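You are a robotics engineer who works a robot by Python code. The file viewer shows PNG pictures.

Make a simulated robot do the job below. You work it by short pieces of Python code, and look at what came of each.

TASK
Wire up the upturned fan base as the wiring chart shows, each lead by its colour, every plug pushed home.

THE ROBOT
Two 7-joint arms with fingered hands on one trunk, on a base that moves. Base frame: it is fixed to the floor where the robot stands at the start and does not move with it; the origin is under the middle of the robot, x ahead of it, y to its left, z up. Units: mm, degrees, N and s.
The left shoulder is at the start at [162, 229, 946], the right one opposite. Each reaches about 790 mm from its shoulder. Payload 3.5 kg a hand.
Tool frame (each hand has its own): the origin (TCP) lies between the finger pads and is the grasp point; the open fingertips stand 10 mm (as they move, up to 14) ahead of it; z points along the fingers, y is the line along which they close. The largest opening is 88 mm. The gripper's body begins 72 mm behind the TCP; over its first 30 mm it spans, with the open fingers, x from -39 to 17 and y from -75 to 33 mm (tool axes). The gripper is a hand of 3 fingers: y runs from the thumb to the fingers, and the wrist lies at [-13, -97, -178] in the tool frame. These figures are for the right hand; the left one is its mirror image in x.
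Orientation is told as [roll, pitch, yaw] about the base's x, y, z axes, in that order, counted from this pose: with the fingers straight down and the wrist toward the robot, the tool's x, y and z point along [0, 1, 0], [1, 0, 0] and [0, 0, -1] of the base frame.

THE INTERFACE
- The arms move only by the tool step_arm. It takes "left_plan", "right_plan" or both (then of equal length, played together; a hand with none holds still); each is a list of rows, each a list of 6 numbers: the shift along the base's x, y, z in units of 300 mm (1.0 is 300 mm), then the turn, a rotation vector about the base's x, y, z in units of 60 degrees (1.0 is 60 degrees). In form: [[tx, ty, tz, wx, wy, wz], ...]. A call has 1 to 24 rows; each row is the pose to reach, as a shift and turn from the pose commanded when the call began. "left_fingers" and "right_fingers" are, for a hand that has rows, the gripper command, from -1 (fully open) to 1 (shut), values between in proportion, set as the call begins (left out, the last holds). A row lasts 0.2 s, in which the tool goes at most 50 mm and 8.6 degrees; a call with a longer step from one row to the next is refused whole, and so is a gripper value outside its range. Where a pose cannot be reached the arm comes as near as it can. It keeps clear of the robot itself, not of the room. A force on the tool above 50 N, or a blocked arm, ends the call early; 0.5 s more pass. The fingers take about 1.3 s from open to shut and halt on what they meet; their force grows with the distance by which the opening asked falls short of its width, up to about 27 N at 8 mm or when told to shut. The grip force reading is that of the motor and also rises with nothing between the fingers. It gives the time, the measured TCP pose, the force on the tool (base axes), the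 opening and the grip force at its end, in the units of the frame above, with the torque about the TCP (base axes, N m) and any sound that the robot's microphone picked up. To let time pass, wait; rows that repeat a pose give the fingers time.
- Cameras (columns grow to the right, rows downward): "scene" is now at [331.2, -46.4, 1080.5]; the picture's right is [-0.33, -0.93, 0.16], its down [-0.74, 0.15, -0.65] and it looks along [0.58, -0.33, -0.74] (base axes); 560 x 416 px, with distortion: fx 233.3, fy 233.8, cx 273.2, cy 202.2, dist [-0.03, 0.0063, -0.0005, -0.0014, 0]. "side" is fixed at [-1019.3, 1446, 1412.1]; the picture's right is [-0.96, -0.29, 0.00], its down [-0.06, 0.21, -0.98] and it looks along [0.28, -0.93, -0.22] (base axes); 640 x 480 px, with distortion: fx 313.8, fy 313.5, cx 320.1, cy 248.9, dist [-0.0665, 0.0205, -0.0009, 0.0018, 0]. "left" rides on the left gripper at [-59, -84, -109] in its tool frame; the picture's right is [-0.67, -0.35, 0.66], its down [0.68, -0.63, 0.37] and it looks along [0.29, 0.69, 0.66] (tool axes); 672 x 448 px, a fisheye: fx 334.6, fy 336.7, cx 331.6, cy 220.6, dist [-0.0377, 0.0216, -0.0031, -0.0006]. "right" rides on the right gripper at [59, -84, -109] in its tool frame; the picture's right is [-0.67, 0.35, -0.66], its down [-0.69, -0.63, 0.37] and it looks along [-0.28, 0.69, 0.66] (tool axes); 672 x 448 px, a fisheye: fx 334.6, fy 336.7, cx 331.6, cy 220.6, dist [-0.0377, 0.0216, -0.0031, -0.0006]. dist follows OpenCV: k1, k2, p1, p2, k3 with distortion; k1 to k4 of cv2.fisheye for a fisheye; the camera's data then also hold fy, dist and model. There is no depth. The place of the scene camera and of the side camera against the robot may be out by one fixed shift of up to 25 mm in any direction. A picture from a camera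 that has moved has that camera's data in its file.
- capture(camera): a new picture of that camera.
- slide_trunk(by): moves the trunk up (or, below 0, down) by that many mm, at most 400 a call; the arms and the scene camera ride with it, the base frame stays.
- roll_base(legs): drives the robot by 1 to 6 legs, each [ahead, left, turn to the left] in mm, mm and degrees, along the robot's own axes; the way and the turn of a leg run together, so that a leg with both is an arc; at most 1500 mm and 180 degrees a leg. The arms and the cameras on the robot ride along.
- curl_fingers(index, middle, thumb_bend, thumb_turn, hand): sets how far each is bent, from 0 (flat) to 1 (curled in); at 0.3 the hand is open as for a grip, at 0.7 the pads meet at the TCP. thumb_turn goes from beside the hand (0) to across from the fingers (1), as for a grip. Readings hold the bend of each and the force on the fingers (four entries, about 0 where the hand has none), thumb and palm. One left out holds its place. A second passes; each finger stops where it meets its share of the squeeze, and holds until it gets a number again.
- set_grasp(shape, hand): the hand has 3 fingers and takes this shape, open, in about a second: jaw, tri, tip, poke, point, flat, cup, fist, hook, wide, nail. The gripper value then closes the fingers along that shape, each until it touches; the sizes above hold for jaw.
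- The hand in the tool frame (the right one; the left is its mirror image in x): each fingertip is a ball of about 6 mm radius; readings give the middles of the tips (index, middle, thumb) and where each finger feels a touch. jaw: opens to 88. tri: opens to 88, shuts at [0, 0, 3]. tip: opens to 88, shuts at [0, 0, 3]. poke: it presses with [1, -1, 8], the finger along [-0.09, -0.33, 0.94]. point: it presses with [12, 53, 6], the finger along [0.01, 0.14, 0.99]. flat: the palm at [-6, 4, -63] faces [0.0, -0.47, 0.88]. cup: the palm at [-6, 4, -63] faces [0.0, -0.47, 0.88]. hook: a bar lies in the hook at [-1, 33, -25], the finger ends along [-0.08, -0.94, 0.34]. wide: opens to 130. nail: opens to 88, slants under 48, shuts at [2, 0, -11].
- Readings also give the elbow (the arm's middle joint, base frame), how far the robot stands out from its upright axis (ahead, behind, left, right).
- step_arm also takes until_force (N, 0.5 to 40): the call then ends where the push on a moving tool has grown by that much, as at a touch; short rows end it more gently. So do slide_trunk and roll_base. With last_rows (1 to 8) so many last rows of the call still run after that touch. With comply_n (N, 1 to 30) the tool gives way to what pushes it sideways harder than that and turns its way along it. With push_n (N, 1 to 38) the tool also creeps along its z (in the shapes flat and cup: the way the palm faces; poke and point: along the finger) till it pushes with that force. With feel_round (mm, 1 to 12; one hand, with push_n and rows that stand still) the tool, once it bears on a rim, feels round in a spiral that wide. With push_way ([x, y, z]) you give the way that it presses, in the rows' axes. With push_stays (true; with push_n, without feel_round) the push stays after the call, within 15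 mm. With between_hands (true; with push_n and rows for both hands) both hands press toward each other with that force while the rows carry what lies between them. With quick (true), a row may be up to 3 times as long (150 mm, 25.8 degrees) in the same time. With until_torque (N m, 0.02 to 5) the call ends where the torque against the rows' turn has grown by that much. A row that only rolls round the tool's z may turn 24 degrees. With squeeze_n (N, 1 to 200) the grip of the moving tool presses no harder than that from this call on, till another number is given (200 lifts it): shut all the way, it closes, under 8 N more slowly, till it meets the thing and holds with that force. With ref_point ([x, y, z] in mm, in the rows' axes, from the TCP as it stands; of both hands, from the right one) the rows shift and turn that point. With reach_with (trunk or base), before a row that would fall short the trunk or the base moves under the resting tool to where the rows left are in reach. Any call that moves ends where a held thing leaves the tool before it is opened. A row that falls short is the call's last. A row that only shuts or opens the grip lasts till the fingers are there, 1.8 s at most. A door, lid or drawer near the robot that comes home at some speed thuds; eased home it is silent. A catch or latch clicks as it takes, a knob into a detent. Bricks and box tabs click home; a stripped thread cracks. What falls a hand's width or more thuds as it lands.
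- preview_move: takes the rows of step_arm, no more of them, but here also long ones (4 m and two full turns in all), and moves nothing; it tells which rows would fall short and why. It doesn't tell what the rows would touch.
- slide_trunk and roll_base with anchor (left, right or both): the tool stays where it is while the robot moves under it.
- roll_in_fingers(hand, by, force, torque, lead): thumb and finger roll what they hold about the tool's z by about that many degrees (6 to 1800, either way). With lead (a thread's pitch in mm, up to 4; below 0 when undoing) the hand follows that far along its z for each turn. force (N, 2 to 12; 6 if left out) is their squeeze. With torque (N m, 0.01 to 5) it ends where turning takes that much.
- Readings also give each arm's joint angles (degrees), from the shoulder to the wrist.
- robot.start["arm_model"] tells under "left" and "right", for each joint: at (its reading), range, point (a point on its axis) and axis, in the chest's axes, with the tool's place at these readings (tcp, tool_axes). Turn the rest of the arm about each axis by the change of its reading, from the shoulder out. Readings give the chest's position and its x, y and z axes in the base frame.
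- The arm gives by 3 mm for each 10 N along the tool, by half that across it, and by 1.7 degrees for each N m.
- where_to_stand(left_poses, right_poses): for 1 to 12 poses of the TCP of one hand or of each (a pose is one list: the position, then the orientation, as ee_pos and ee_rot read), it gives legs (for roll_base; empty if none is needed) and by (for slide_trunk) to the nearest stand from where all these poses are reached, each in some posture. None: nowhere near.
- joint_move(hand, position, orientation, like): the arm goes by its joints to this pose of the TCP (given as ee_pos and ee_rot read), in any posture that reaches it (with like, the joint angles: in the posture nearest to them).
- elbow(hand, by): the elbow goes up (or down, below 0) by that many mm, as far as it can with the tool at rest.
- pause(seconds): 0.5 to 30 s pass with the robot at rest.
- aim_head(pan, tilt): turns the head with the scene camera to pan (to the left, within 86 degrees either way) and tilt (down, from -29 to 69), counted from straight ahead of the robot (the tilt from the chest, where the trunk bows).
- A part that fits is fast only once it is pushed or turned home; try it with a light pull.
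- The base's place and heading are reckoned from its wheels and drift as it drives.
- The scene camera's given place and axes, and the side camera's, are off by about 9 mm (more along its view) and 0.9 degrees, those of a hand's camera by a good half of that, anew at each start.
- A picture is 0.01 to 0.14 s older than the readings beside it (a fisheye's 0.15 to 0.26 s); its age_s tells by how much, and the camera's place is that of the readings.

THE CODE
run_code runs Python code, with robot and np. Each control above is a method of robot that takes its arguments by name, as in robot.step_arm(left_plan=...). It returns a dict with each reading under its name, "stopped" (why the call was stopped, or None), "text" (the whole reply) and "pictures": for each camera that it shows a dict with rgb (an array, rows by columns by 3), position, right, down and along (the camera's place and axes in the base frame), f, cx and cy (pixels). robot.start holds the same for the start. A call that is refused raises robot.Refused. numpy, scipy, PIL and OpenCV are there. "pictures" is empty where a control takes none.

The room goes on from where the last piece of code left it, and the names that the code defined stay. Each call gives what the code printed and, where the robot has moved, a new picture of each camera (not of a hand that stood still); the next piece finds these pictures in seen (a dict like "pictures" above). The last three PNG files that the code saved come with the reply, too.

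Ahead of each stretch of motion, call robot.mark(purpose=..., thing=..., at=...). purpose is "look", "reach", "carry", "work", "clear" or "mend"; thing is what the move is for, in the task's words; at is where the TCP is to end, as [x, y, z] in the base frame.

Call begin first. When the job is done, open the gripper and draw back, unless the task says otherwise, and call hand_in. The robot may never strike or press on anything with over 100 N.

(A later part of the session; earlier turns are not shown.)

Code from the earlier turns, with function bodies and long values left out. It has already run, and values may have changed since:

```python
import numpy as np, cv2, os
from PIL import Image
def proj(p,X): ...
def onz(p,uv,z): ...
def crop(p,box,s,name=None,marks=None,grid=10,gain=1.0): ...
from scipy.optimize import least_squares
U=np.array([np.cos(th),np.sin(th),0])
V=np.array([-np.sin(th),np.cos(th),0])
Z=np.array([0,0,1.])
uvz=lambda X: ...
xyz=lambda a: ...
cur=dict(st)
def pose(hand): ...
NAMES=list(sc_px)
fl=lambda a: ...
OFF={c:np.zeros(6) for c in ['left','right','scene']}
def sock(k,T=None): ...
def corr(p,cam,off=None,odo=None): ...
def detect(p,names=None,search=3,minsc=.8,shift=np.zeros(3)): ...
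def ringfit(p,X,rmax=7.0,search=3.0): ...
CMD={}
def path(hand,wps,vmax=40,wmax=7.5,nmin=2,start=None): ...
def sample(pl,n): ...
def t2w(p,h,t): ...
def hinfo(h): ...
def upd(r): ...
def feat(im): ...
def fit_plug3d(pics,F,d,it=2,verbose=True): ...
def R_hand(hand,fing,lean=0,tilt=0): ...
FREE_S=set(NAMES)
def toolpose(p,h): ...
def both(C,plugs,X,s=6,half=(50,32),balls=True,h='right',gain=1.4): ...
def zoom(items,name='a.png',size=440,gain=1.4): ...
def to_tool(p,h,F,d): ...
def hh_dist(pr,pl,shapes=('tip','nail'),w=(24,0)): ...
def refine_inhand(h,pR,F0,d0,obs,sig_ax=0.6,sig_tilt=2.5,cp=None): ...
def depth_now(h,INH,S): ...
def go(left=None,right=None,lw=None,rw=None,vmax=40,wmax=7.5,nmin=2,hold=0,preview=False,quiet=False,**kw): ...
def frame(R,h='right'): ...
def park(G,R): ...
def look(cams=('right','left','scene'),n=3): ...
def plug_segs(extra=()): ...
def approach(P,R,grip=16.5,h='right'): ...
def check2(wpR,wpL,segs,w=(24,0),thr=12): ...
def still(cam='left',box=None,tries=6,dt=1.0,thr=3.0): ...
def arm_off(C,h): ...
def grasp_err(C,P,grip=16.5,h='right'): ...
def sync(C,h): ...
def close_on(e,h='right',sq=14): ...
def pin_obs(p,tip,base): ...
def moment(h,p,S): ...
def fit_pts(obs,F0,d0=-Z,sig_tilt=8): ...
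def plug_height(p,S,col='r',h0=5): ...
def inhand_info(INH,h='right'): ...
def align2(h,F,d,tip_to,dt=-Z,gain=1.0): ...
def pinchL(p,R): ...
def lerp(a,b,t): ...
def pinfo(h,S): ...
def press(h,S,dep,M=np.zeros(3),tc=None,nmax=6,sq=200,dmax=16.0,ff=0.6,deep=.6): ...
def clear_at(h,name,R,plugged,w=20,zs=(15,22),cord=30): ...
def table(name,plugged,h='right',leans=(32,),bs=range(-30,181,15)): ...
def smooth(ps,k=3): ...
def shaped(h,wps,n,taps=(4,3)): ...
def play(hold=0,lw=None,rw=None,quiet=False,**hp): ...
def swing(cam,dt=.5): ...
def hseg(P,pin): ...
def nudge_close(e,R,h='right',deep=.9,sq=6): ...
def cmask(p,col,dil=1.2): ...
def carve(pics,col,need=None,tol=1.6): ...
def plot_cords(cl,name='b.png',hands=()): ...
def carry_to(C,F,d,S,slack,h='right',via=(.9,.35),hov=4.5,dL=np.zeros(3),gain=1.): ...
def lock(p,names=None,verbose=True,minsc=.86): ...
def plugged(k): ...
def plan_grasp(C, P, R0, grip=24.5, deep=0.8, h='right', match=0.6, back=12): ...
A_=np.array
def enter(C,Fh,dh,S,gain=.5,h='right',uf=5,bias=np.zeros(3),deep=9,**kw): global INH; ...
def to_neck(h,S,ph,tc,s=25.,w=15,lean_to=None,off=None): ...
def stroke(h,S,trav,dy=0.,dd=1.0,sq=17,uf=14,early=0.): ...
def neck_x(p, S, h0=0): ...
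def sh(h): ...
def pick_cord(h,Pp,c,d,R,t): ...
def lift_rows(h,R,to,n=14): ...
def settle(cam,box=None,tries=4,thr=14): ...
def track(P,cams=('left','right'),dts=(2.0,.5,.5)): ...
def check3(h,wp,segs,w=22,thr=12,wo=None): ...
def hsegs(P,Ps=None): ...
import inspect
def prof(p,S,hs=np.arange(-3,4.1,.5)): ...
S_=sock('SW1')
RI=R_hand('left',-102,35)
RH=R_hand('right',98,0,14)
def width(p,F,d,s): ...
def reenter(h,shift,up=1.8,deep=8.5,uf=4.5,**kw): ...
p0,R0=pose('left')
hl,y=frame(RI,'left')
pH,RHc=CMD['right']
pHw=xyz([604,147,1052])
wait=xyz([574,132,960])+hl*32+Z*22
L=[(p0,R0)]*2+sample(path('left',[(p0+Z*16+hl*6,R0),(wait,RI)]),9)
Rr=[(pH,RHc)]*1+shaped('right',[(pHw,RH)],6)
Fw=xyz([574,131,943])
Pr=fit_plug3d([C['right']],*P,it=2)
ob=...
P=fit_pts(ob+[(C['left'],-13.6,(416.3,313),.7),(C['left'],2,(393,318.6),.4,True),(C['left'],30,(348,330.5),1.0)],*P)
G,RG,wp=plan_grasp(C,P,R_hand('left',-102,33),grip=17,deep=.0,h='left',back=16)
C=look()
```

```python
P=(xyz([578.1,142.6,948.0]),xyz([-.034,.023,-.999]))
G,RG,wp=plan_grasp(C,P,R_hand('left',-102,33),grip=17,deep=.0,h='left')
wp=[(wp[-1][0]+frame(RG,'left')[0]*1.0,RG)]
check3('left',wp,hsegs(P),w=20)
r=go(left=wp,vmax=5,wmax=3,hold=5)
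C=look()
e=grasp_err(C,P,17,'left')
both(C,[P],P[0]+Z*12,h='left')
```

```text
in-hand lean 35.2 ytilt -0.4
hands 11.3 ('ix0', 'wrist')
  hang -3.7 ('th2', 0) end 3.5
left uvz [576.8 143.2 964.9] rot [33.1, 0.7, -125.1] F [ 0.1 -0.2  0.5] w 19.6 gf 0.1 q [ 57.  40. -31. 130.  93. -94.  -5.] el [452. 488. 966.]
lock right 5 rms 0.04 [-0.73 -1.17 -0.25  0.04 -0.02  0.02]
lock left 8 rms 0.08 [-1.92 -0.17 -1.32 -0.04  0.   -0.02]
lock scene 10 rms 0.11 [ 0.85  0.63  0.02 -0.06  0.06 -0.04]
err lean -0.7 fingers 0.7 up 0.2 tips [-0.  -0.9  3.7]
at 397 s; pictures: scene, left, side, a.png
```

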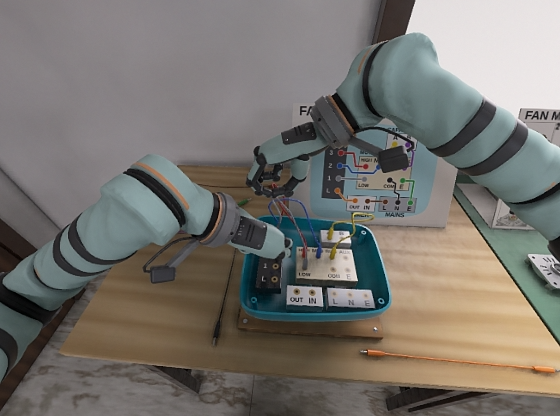

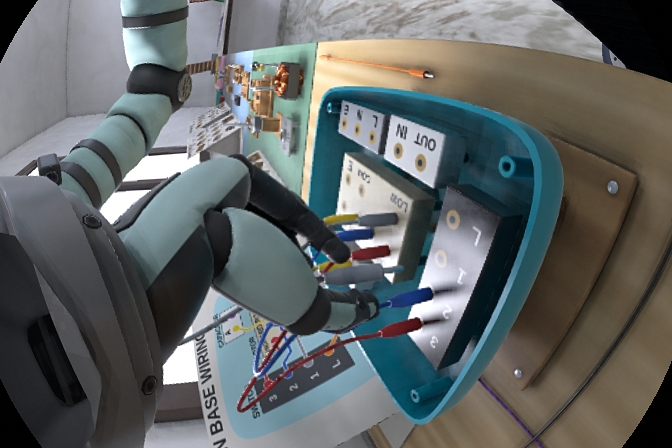

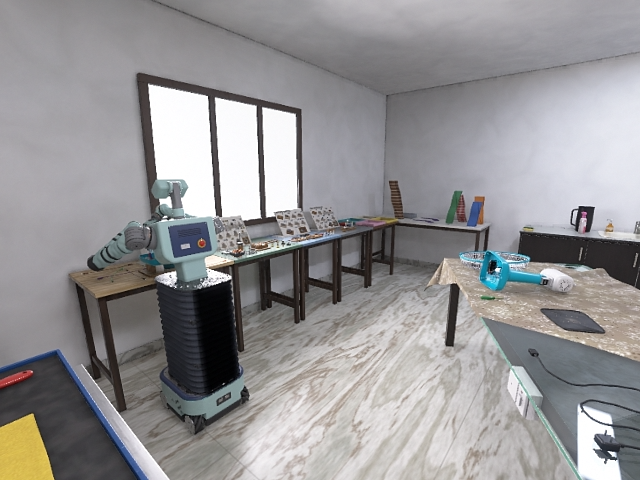

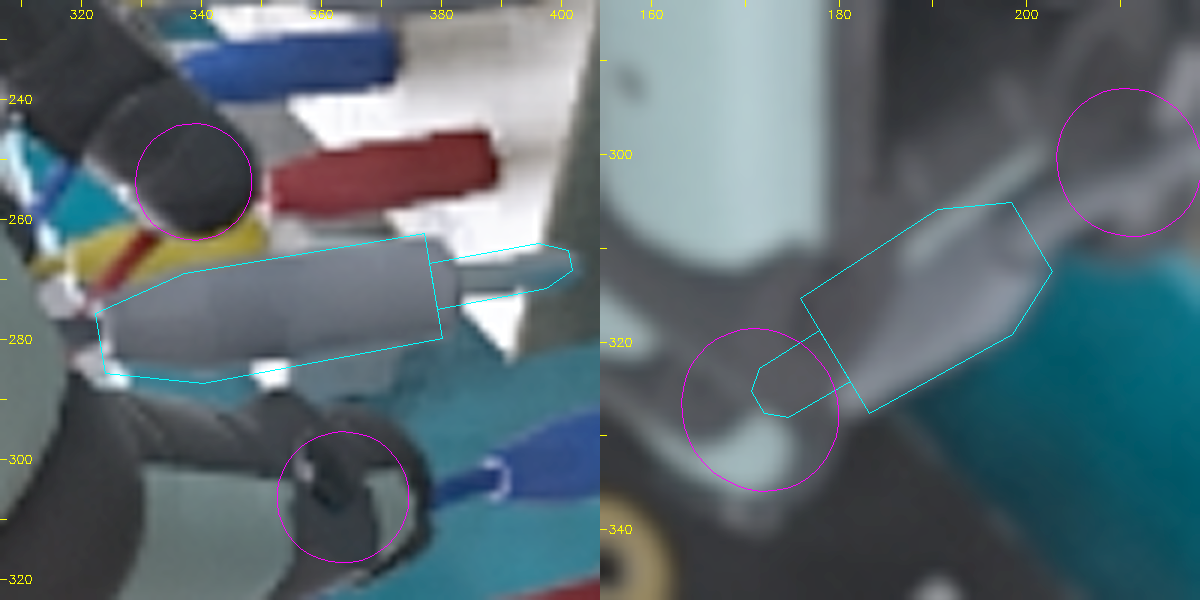

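```python
ob=[(C['right'],s,proj(C['right'],P[0]-P[1]*s)+A_([-.3,-.4]),.5,True) for s in (3,22)]+[(C['right'],30,proj(C['right'],P[0]-P[1]*30),1.)]
P2=fit_pts(ob+[(C['left'],-13.6,(402.5,268.7),.6),(C['left'],2,(376,271.8),.4,True),(C['left'],22,(340,276.3),.5,True),(C['left'],30,(323.5,278.5),.8)],*P,sig_tilt=3)
e=grasp_err(C,P2,17,'left'); hl,y=frame(RG,'left')
assert abs(e@hl)<1.5 and abs(e@y)<2.5
if abs(e@hl-.1)>.45: nudge_close(e,RG,'left',deep=.1)
else: r=upd(robot.step_arm(left_plan=[[0]*6]*2,left_fingers=1,squeeze_n=6)); hinfo('left')
C=look()
both(C,[P2],P2[0]+Z*8,h='left')
```

```text
chi2 5.4 F [577.9 143.1 947.8] d [-0.018  0.068 -0.998]
err lean -0.3 fingers 1.0 up -0.0 tips [-0.  -0.9  3.7]
{'grip_width': 2.2, 'grip_force': 5.9, 'finger forces': [6.3, 0.0, 0.1, 0.0, 6.3, 0.1], 'fingertips': [[-2.7, 7.6, 4.3], [6.8, -2.6, -43.7], [0.0, -8.6, 1.5]], 'touch': [[-0.6, 3.7, 3.8], None, [0.1, -3.3, 3.0]]}
lock right 5 rms 0.04 [-0.76 -1.16 -0.25  0.03 -0.02  0.03]
lock left 8 rms 0.07 [-1.94 -0.17 -1.26 -0.04  0.01 -0.01]
lock scene 10 rms 0.11 [ 0.87  0.65  0.1  -0.06  0.06 -0.03]
at 399 s; pictures: scene, left, side, a.png
```

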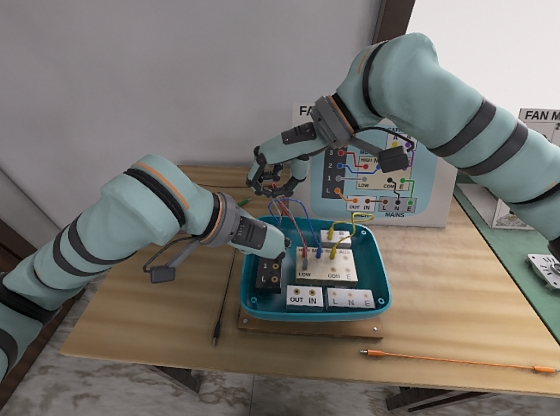

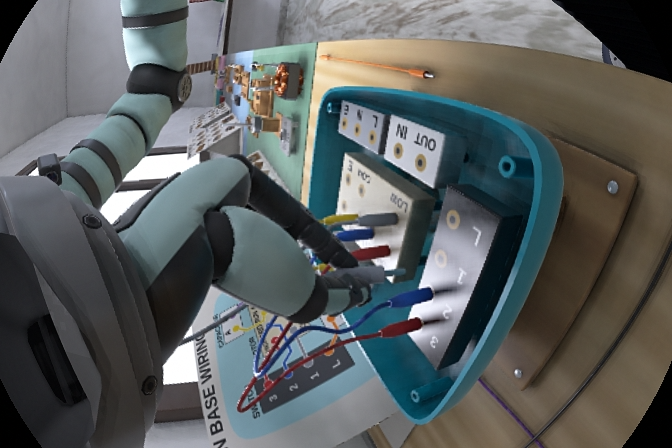

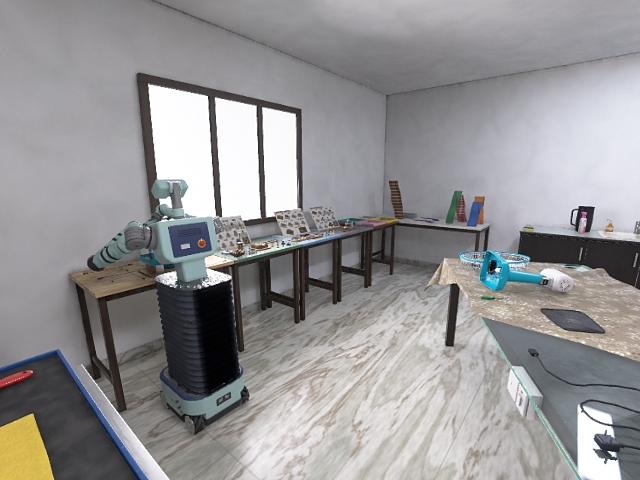

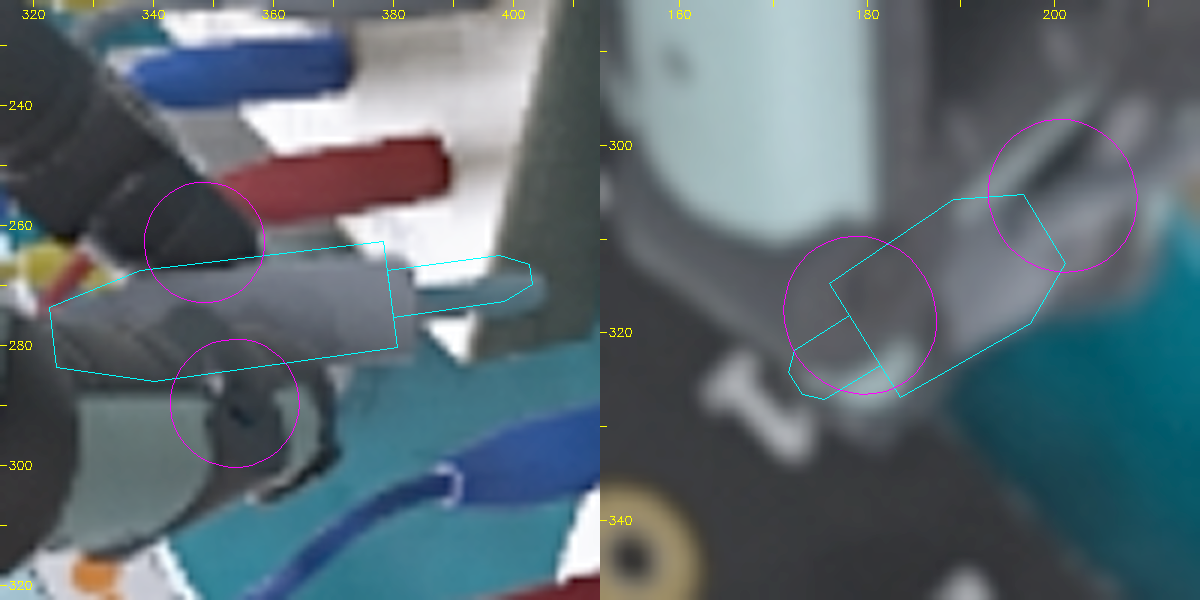

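```python
cp=A_([0.3,-0.2,3.6])
obs=pin_obs(C['left'],(405.3,270.8),(386,273.3))+[(C['left'],2,A_([377,274.0]),.35,True),(C['right'],18,proj(C['right'],P2[0]-P2[1]*18)+A_([.2,.3]),.6,True)]
F,d=refine_inhand('left',C['left'],*P2,obs,sig_tilt=4,sig_ax=1.0,cp=cp)
INH=to_tool(C['left'],'left',F,d); print(INH)
wpI,wpH=carry_to(C,F,d,S_,slack=22,h='left',gain=.6,dL=xyz([2,-6,0]),hov=4.)
zoom([(C['left'],F+Z*4,50,[(F,d)]),(C['right'],F+Z*10,30,[(F,d)])],size=600)
```

```text
chi2 1.5 tip [577.75 146.41 933.52] sd [0.9  1.05 0.89] d [-0.028  0.114 -0.993] tilt 6.8 grip at 17.5
(array([-10.18065757,  -1.57223303,  17.49712217]), array([-0.58855433, -0.09262455,  0.80313417]))
move [  1.9  -5.7 -27.8] strand now 89 seated 86
 hands (np.float64(31.0), 'ix0', 'wrist') []
 hands (np.float64(29.8), 'ix0', 'wrist') [('SW2', 14.6, 'th2')]
box (325, 224) scale 6.0 at x 0
box (157, 285) scale 10.0 at x 600
at 399 s; pictures: a.png
```

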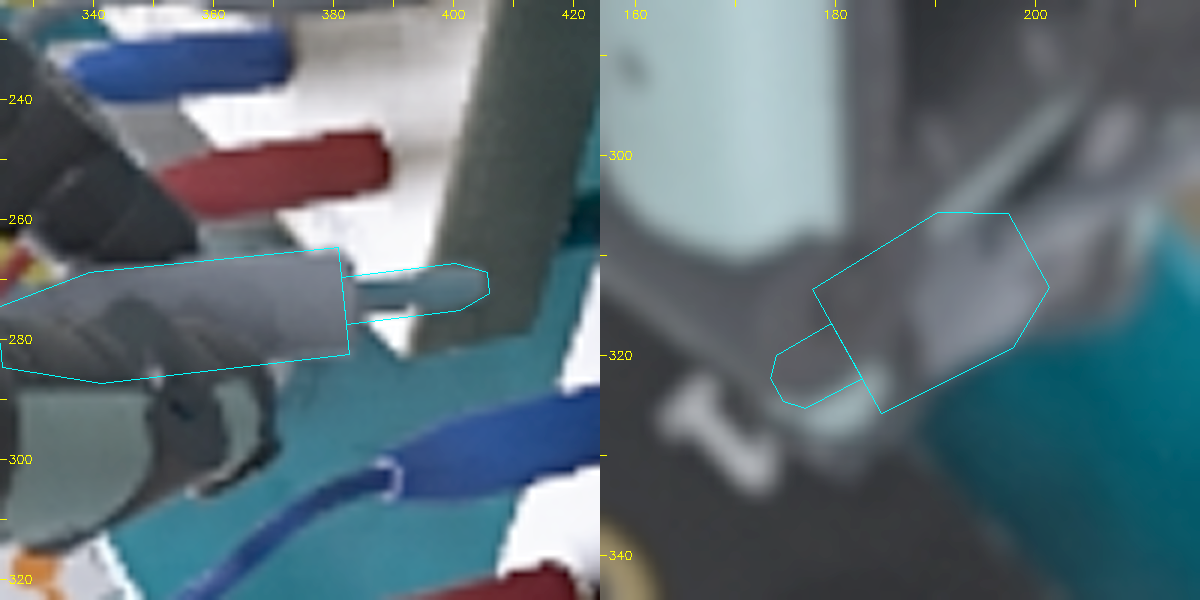

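```python
wpI,wpH=carry_to(C,F,d,S_,slack=35,h='left',gain=.6,dL=xyz([15,-4,0]),hov=4.)
robot.mark(purpose='carry',thing='second plug of the grey lead to switch 1',at=fl(wpI[-1][0]))
r=go(left=wpI,right=wpH,vmax=13,hold=2); hinfo('left')
C=look(n=5); Fh,dh=t2w(C['left'],'left',INH[0]),toolpose(C['left'],'left')[1]@INH[1]
print(uvz(Fh+14*dh-S_))
zoom([(C['left'],Fh-Z*2,38,[(Fh,dh)]),(C['right'],Fh-Z*8,20,[(Fh,dh)]),(C['right'],Fh-Z*8,20,[])],size=520,gain=1.6)
```

```text
move [  1.9  -5.7 -27.8] strand now 89 seated 79
 hands (np.float64(39.1), 'ix1', 'th0') []
 hands (np.float64(40.1), 'ix0', 'wrist') [('SW2', 14.6, 'th2')]
left uvz [579.5 137.3 936.5] rot [34.9, -3.1, -125.2] F [-0.5 -0.1 -0.6] w 2.4 gf 6.5 q [ 49.  36. -29. 130.  86. -90. -12.] el [425. 484. 927.]
right uvz [618.5 139.8 988.8] rot [-0.4, -13.6, 75.1] F [0.1 0.8 0. ] w 0.0 gf 7.5 q [ 77.  40. -44.  96. 126. -80. -11.] el [ 506. -229. 1050.]
{'grip_width': 2.4, 'grip_force': 6.5, 'finger forces': [6.8, 0.1, 0.0, 0.0, 6.8, 0.1], 'fingertips': [[-1.1, 7.3, 4.2], [7.2, -2.1, -48.2], [0.1, -9.3, 3.1]], 'touch': [[-1.6, 3.8, 3.9], None, [-0.5, -5.7, 3.9]]}
lock right 5 rms 0.08 [-0.04 -0.95  0.24  0.03  0.05 -0.01]
lock left 8 rms 0.16 [-0.81  0.64 -1.55  0.14  0.09  0.08]
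lock scene 9 rms 0.12 [ 0.89  0.67  0.31 -0.05  0.07 -0.02]
[ 0.51785768 -0.49022982  3.35587099]
box (347, 235) scale 6.84 at x 0
box (164, 266) scale 13.0 at x 520
box (164, 266) scale 13.0 at x 1040
at 401 s; pictures: scene, right, left, side, a.png
```

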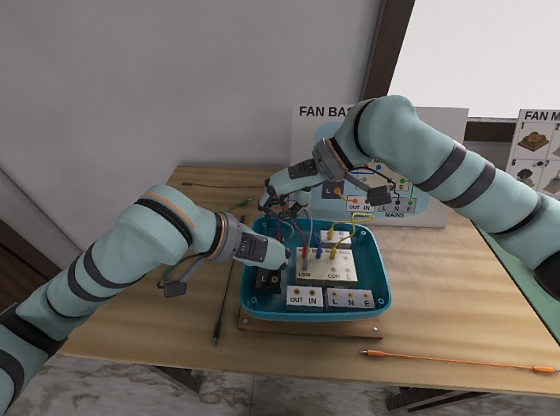

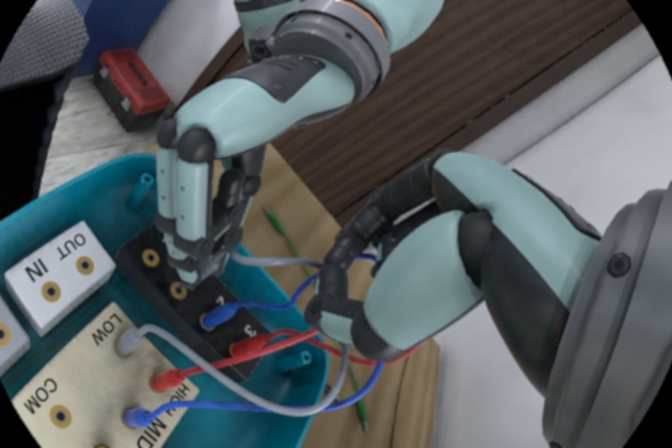

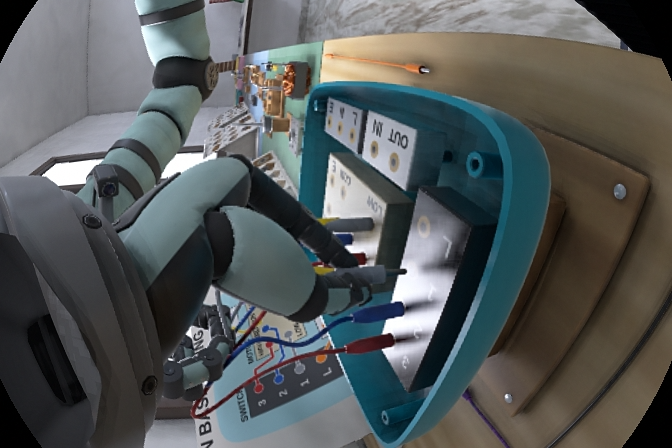

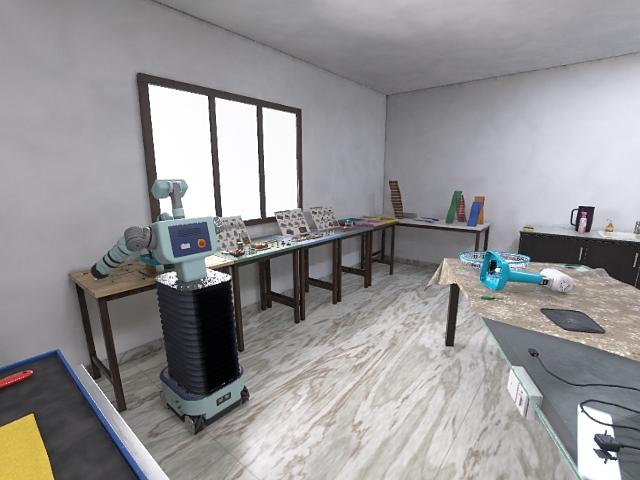

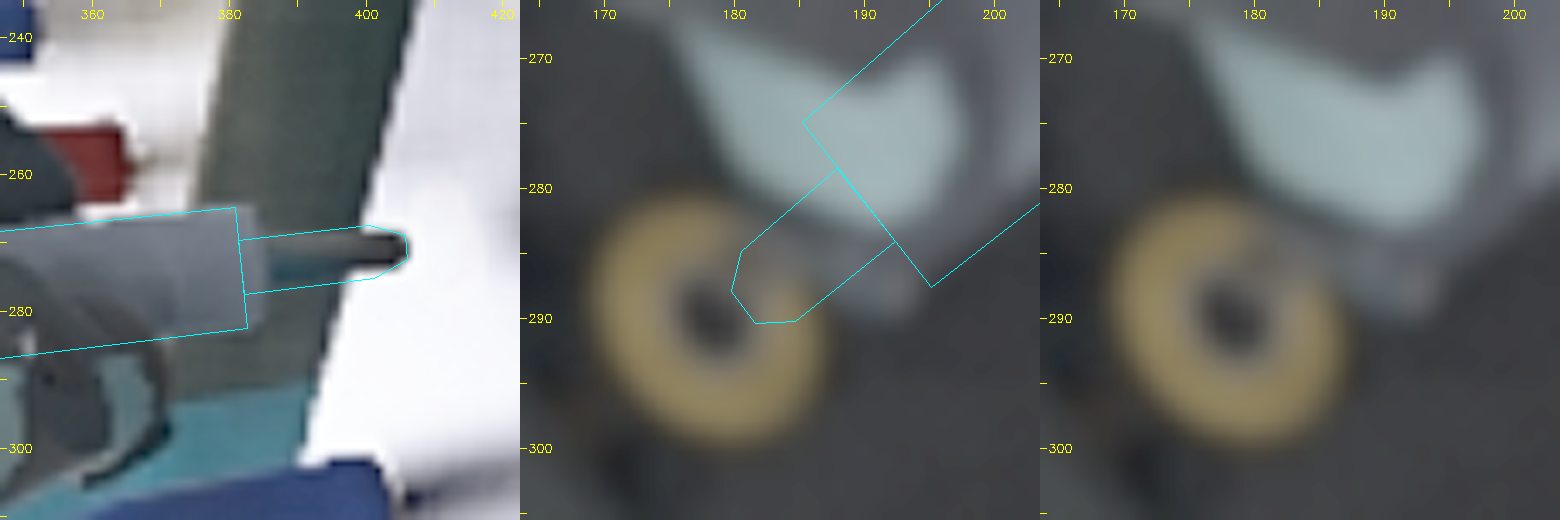

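```python
def ringdiff(p,S,hh=14,s=22):
    c=proj(p,S); g=np.arange(-hh,hh,1/s*1.); xx,yy=np.meshgrid(g,g)
    f=lambda sg:cv2.remap(p['rgb'].astype(np.float32),(c[0]+sg*xx).astype(np.float32),(c[1]+sg*yy).astype(np.float32),cv2.INTER_CUBIC)
    a,b=f(1),f(-1); ch=lambda i:i[...,0]-i[...,2]
    o1=np.dstack([np.clip(ch(a)*3.5+30,0,255)]*3); o2=np.dstack([np.clip(128+(ch(a)-ch(b))*3,0,255)]*3)
    out=np.hstack([np.clip(a*1.7,0,255),o1,o2]).astype(np.uint8); W=len(g)
    for k in range(3):
        for t in range(-10,11,5):
            cv2.line(out,(int(k*W+(t+hh)*s),0),(int(k*W+(t+hh)*s),8),(255,255,0)); cv2.putText(out,'%.1f'%(c[0]+t),(int(k*W+(t+hh)*s)-18,22),0,.4,(255,255,0))
            cv2.line(out,(k*W,int((t+hh)*s)),(k*W+8,int((t+hh)*s)),(255,255,0)); cv2.putText(out,'%.1f'%(c[1]+t),(k*W+10,int((t+hh)*s)+4),0,.4,(255,255,0))
    Image.fromarray(out).save('a.png')
ringdiff(C['right'],S_,s=18)
pl=C['left']; X0=onz(pl,(406.2,271.2),S_[2]+3.4); v=(X0-pl['position']); v/=np.linalg.norm(v)
for t in (-3,-2,-1,0,1): X=X0+v*t; print(t,uvz(X-S_).round(1),proj(C['right'],X).round(1))
```

```text
-3 [-1.1  1.9  5. ] [182.3 283.9]
-2 [-0.5  1.3  4.4] [181.9 285.5]
-1 [-0.   0.6  3.9] [181.5 287.1]
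0 [ 0.5 -0.1  3.4] [181.1 288.7]
1 [ 1.1 -0.7  2.9] [180.8 290.4]
at 401 s; pictures: a.png
```

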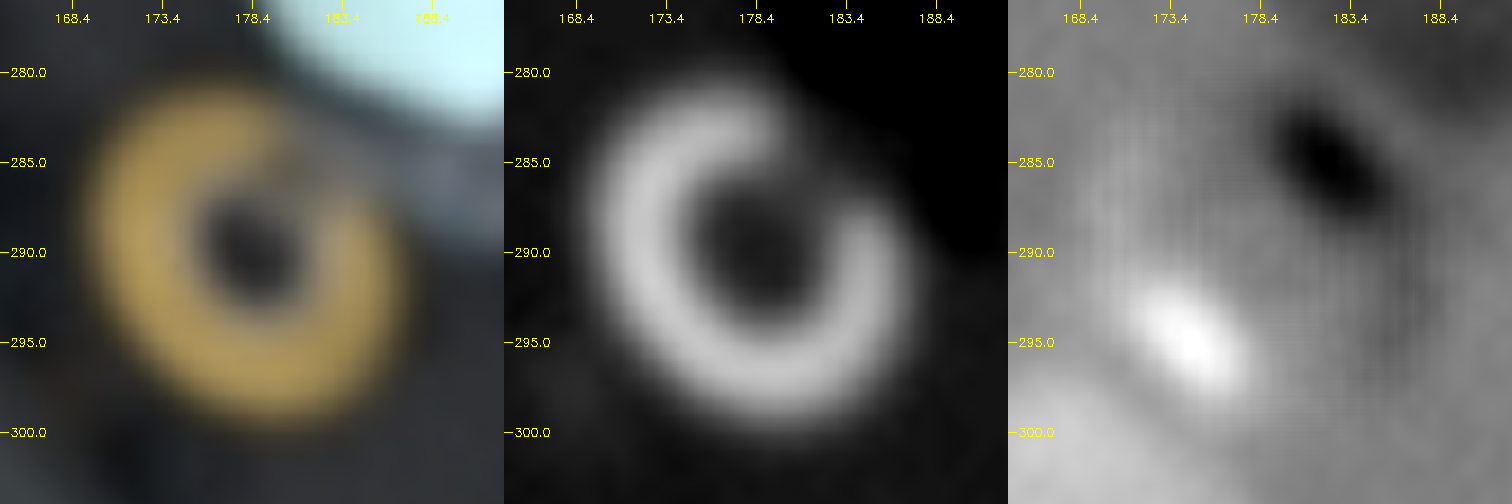

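```python
cp=A_([-0.9,-1.0,3.7])
obs=pin_obs(C['left'],(406.3,271.2),(387,273.2))+[(C['left'],2,A_([378,274.0]),.35,True),(C['right'],-12,A_([182.3,285.1]),.5,True)]
F,d=refine_inhand('left',C['left'],Fh,dh,obs,sig_tilt=4,sig_ax=1.2,cp=cp)
print(uvz(F+14*d-S_),to_tool(C['left'],'left',F,d))
assert np.linalg.norm((F+14*d-S_)[:2])<2.5
robot.mark(purpose='work',thing='grey lead plug into switch 1',at=fl(S_+Z*25))
p,dep,M,ph,tc=enter(C,F,d,S_,h='left',gain=.4,uf=4.5,deep=8.5)
C=look(('left','right'))
zoom([(C['left'],S_+Z*12,45,[(S_+Z*(14-dep),-Z)]),(C['right'],S_+Z*8,25,[])],size=600)
```

```text
chi2 0.9 tip [579.71 139.56 905.53] sd [0.27 0.45 0.39] d [-0.02   0.073 -0.997] tilt 4.3 grip at 16.1
[-0.55246181  1.19555256  3.91121194] (array([-10.86709292,  -2.60310662,  16.30650762]), array([-0.59623765, -0.11820073,  0.79405872]))
left uvz [579.6 137.1 925.4] rot [35.6, -4.8, -125.3] F [-0.1  0.1  2.5] w 2.4 gf 6.4 q [ 45.  36. -29. 130.  83. -87. -16.] el [415. 483. 914.]
{'grip_width': 2.4, 'grip_force': 6.4, 'finger forces': [7.0, 0.0, 0.0, 0.0, 7.1, 0.0], 'fingertips': [[-1.1, 7.3, 4.2], [7.2, -2.1, -48.2], [1.0, -9.3, 2.3]], 'touch': [[-0.6, 3.8, 3.4], None, [0.0, -4.9, 4.0]]}
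lock left 0 rms 0.00 [0. 0. 0. 0. 0. 0.]
   depth 10.0 ph 5.1 TC deep 0.5 y 2.0 | tips deep 0.7 y 1.0 z 21.0 dz 1.4 | F deep -0.1 y -0.0 | M deep -16 y 42
lock left 0 rms 0.00 [0. 0. 0. 0. 0. 0.]
lock right 4 rms 0.07 [ 0.02 -1.26  0.2   0.03  0.02  0.02]
box (323, 232) scale 6.67 at x 0
box (158, 260) scale 12.0 at x 600
at 402 s; pictures: scene, left, side, a.png
```

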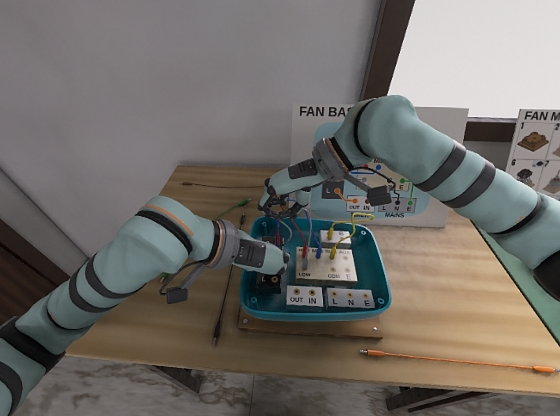

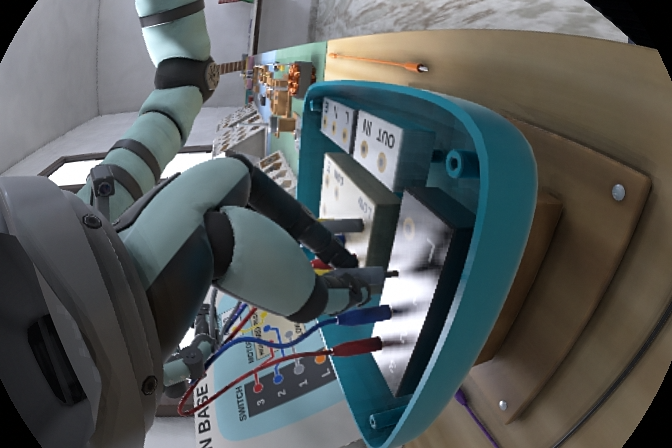

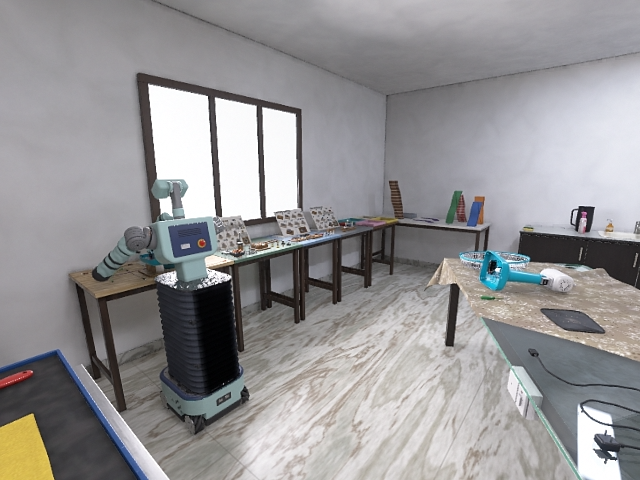

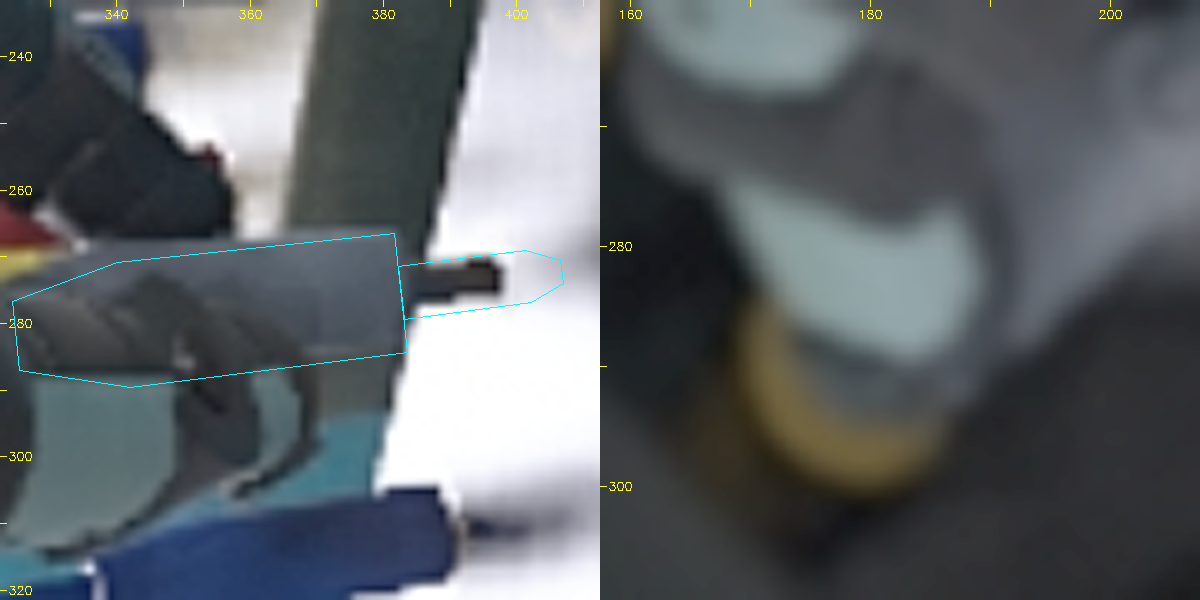

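```python
LASTE={'left':A_([-0.81,0.64,-1.55,0.14,0.09,0.08])}
def lock(p,names=None,verbose=True,minsc=.86):
    cam=p['cam']; nm=names or [k for k in NAMES if k in FREE_S]
    for e0,ms in ((np.zeros(6),minsc),(LASTE.get(cam,np.zeros(6)),minsc-.13)):
        e=e0.copy(); d={}; rms=0
        for search in (2,5,2):
            if search==5 and len(d)>=5: break
            d2=detect(corr(p,cam,OFF[cam]+e),nm,search=search,minsc=ms)
            if not len(d2): continue
            d=d2; X=np.array([sock(k) for k in d]); uv=np.array(list(d.values()))
            f=lambda e:np.r_[((proj(corr(p,cam,OFF[cam]+e),X)-uv)/.2).ravel(),(e-e0)/np.array([1.5,1.5,1.5,.14,.14,.14])]
            o=least_squares(f,e,loss='soft_l1',f_scale=2); e=o.x; rms=np.sqrt(((o.fun[:-6]*.2)**2).mean())
        if len(d)>=3: LASTE[cam]=e.copy(); break
    q=corr(p,cam,OFF[cam]+e); q['det']=d
    if verbose or len(d)<3: print('lock',cam,len(d),'rms %.2f'%rms,e.round(2))
    return q
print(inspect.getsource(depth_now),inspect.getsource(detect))
p,dep,M,ph,tc=pinfo('left',S_)
zoom([(p,S_+Z*12,45,[(S_+Z*7,-Z)])],size=600); print(proj(p,S_),p['det'].keys())
```

```text
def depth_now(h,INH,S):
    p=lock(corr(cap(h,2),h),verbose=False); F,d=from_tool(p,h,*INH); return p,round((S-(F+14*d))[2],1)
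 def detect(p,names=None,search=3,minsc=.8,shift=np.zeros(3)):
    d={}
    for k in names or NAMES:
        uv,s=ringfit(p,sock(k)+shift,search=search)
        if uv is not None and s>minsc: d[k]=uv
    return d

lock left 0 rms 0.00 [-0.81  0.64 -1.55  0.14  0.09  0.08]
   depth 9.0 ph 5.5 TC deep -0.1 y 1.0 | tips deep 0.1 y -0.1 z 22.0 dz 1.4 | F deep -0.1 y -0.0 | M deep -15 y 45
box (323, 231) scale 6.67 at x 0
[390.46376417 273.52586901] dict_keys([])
at 402 s; pictures: a.png
```

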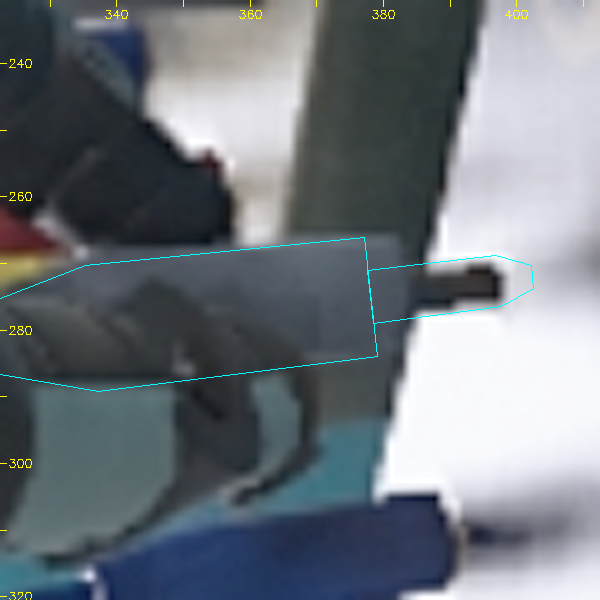

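```python
box=(310,100,440,300); s=4.5
im=crop(p,box,s,gain=1.1)
for k in NAMES:
    pts=proj(p,np.array([sock(k)+5.5*(U*np.cos(t)+V*np.sin(t)) for t in np.linspace(0,6.3,20)]))
    cv2.polylines(im,[((pts-box[:2]+.5)*s).astype(np.int32)],True,(255,0,0),1)
Image.fromarray(im).save('a.png')
print({k:(ringfit(p,sock(k),search=8)[0]-proj(p,sock(k)) if ringfit(p,sock(k),search=8)[0] is not None else None,round(ringfit(p,sock(k),search=8)[1],2)) for k in FREE_S})
```

```text
{'AUX': (array([1.47607732, 2.39093564]), np.float64(0.48)), 'ME': (array([1.85046658, 3.89398378]), np.float64(0.32)), 'SW1': (array([ 5.30829092, -0.31603389]), np.float64(0.61)), 'OUT': (array([ 7.02117698, -0.19652105]), np.float64(0.89)), 'L': (array([2.80184731, 6.87628677]), np.float64(0.27)), 'E': (array([2.55734463, 5.42883464]), np.float64(0.42)), 'COM': (None, 0), 'N': (array([-2.06731855,  3.28240846]), np.float64(0.28)), 'IN': (array([ 6.38407543, -0.93412141]), np.float64(0.92)), 'SWL': (array([ -6.14176525, -17.44816625]), np.float64(0.33)), 'B': (array([0.18402855, 2.5404234 ]), np.float64(0.61))}
at 402 s; pictures: a.png
```

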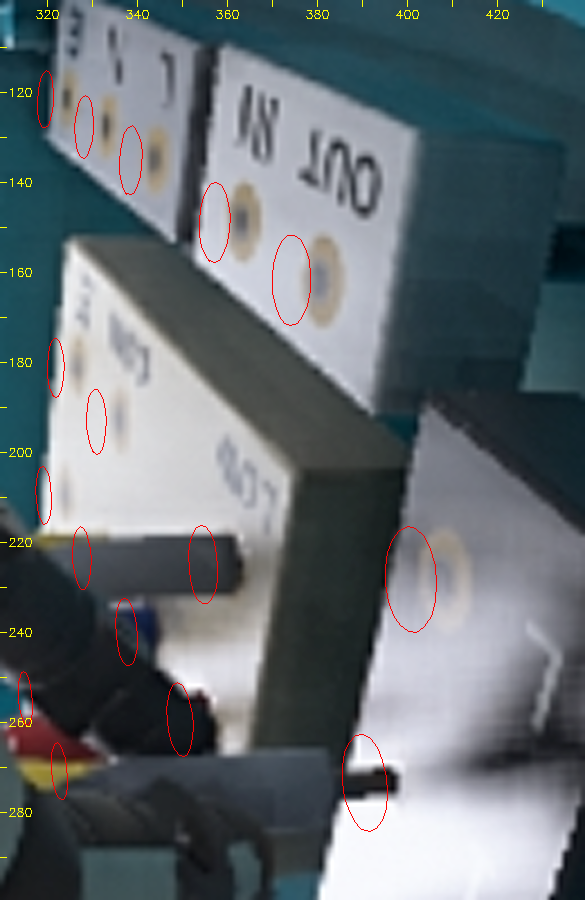

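```python
upd(robot.pause(seconds=.5))
p,dep,M,ph,tc=pinfo('left',S_)
zoom([(p,S_+Z*12,45,[(S_+Z*ph,-Z)])],size=600); print(proj(p,S_),p['det'].keys())
```

```text
depth 7.9 ph 6.9 TC deep 0.6 y 1.8 | tips deep 0.8 y 0.8 z 23.0 dz 1.4 | F deep 0.0 y 0.1 | M deep -42 y 7
box (326, 231) scale 6.67 at x 0
[393.31766445 273.62770459] dict_keys(['AUX', 'COM', 'ME', 'OUT', 'IN', 'L', 'N', 'E'])
at 403 s; pictures: scene, side, a.png
```

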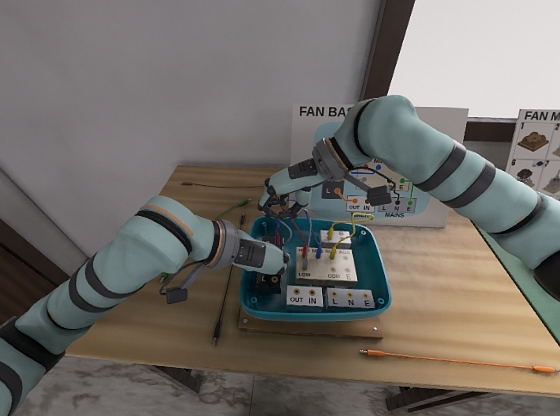

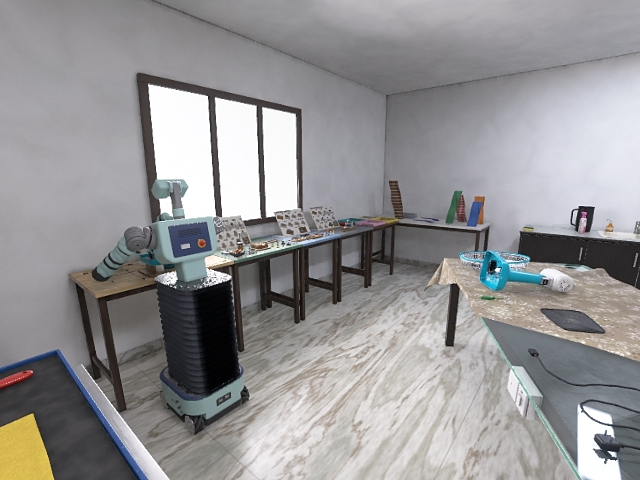

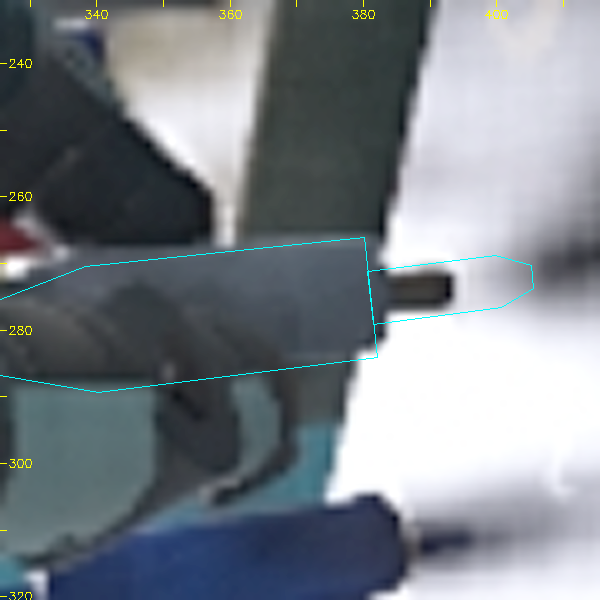

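```python
C=to_neck('left',S_,6.9,tc)
both(C,[(S_+Z*6.9,-Z)],S_+Z*24,h='left',half=(55,32))
```

```text
left uvz [582.  139.5 934.4] rot [35.6, -4.8, -125.3] F [-0.4 -0.2  0.9] w 16.5 gf 0.1 q [ 46.  36. -28. 130.  85. -87. -15.] el [414. 485. 918.]
lock left 8 rms 0.14 [-2.3   0.62 -0.93  0.13 -0.07  0.07]
lock right 4 rms 0.07 [ 0.02 -1.22  0.39  0.04  0.02  0.01]
err lean 2.0 fingers 0.4 up 0.3 tips [ 0.4 -0.4  2.4]
at 405 s; pictures: scene, left, side, a.png
```

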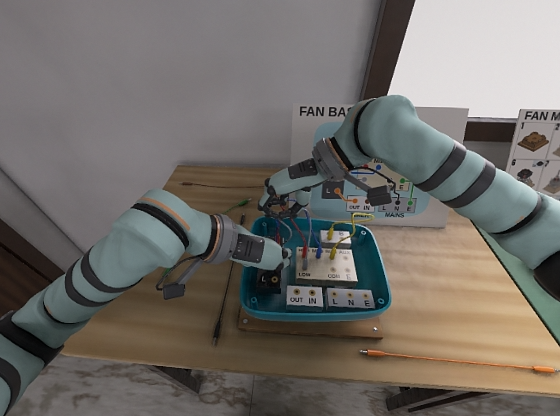

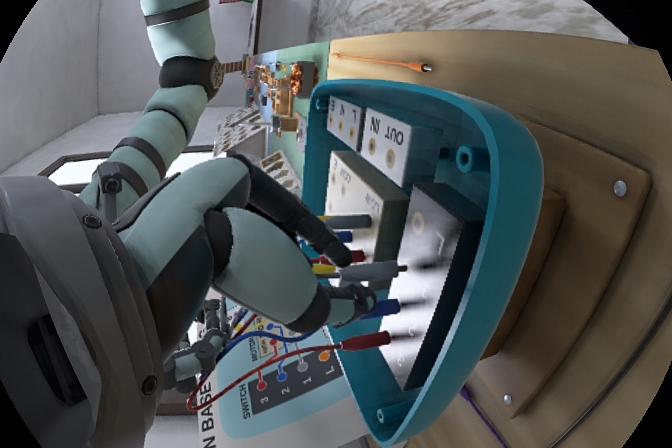

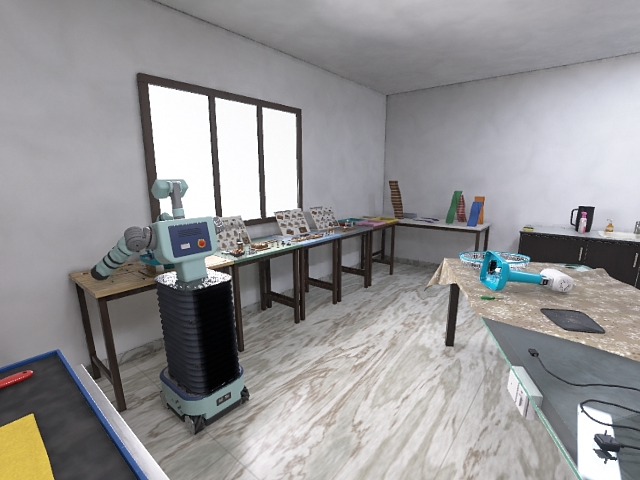

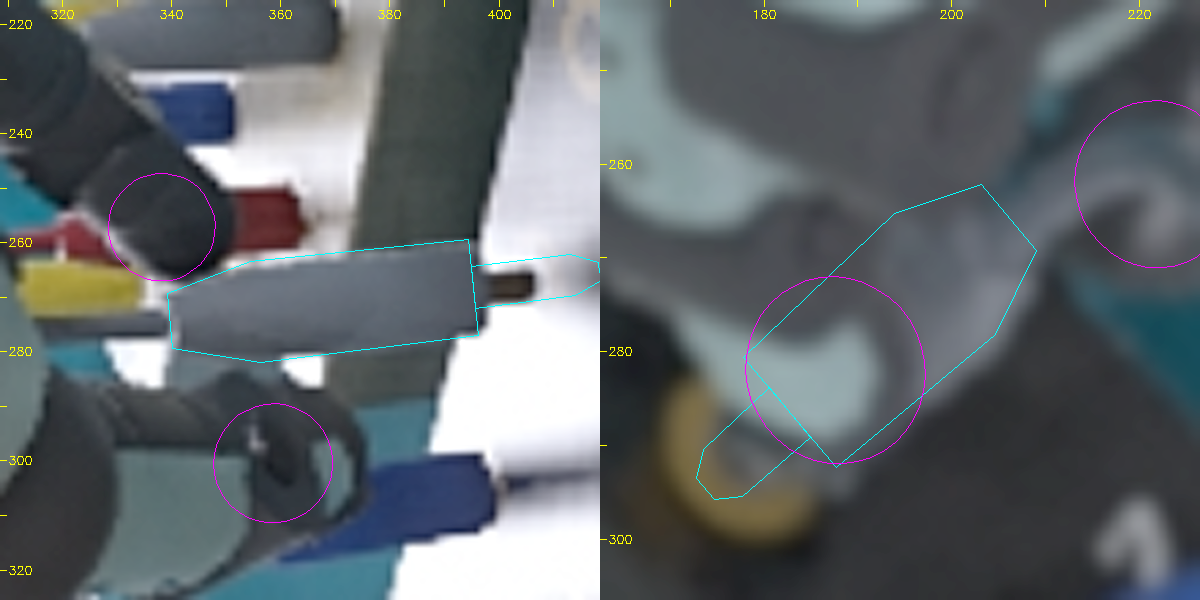

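```python
e=grasp_err(C,(S_+Z*6.9+xyz([.1,-.5,0]),-Z),25,'left'); Rn=pose('left')[1]
nudge_close(e,Rn,'left',deep=.9)
p,dep,M,ph2,tc=pinfo('left',S_)
t=A_(cur['left_fingertips']); ff=cur['left_finger forces']
assert ff[0]>3 and t[0,1]-t[2,1]>14
hl,y=frame(Rn,'left')
p,dep,M,ph2,tc=stroke('left',S_,14.0,dy=0,dd=.5,early=float(np.clip(.9+tc@hl,-.7,.7)),sq=17,uf=13)
prof(p,S_); prof(p,sock('SW2'))
zoom([(p,S_+Z*15,50,[(S_,-Z)]),(p,S_+Z*3,22,[])],size=600)
```

```text
err lean 1.8 fingers 0.9 up 0.3 tips [ 0.4 -0.4  2.4]
{'grip_width': 5.6, 'grip_force': 5.8, 'finger forces': [5.5, 0.0, 0.0, 0.0, 5.3, 0.0], 'fingertips': [[-0.6, 5.8, 2.6], [7.0, -2.8, -43.3], [-0.1, -8.7, 2.2]], 'touch': [[-1.3, 3.4, 3.9], None, [-1.2, -4.3, 3.7]]}
   depth -1.5 ph 7.3 TC deep 1.6 y 0.6 | tips deep 1.1 y -0.9 z 33.0 dz -0.6 | F deep -0.1 y 0.0 | M deep 1 y 22
stopped in row 5 (left hand): the force  [578.8 138.7 927.4] F [ 0.3 -0.4  5.1] [16.1, 0.0, 0.0, 0.0, 14.9, 0.1] [[-2.1, 2.6, 3.2], None, [0.3, -3.7, 2.8]] 408.5
   depth 5.6 ph 1.5 TC deep 0.6 y 1.3 | tips deep -0.3 y 0.7 z 25.5 dz 2.0 | F deep 0.4 y 0.3 | M deep -15 y -57
[(-3.0, (23, 23, 29)), (-2.5, (23, 23, 29)), (-2.0, (23, 23, 28)), (-1.5, (23, 23, 27)), (-1.0, (21, 20, 23)), (-0.5, (44, 42, 42)), (0.0, (48, 45, 45)), (0.5, (41, 39, 39)), (1.0, (34, 35, 37)), (1.5, (34, 37, 42)), (2.0, (36, 40, 47)), (2.5, (38, 44, 51)), (3.0, (39, 45, 53)), (3.5, (41, 47, 54)), (4.0, (43, 49, 57))]
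[(-3.0, (38, 40, 55)), (-2.5, (35, 37, 52)), (-2.0, (33, 35, 50)), (-1.5, (29, 31, 45)), (-1.0, (24, 25, 38)), (-0.5, (27, 27, 37)), (0.0, (69, 66, 73)), (0.5, (61, 58, 66)), (1.0, (34, 33, 45)), (1.5, (20, 22, 38)), (2.0, (21, 24, 44)), (2.5, (23, 26, 48)), (3.0, (23, 27, 48)), (3.5, (24, 30, 51)), (4.0, (24, 31, 53))]
box (320, 225) scale 6.0 at x 0
box (369, 251) scale 13.64 at x 600
at 408 s; pictures: scene, left, side, a.png
```

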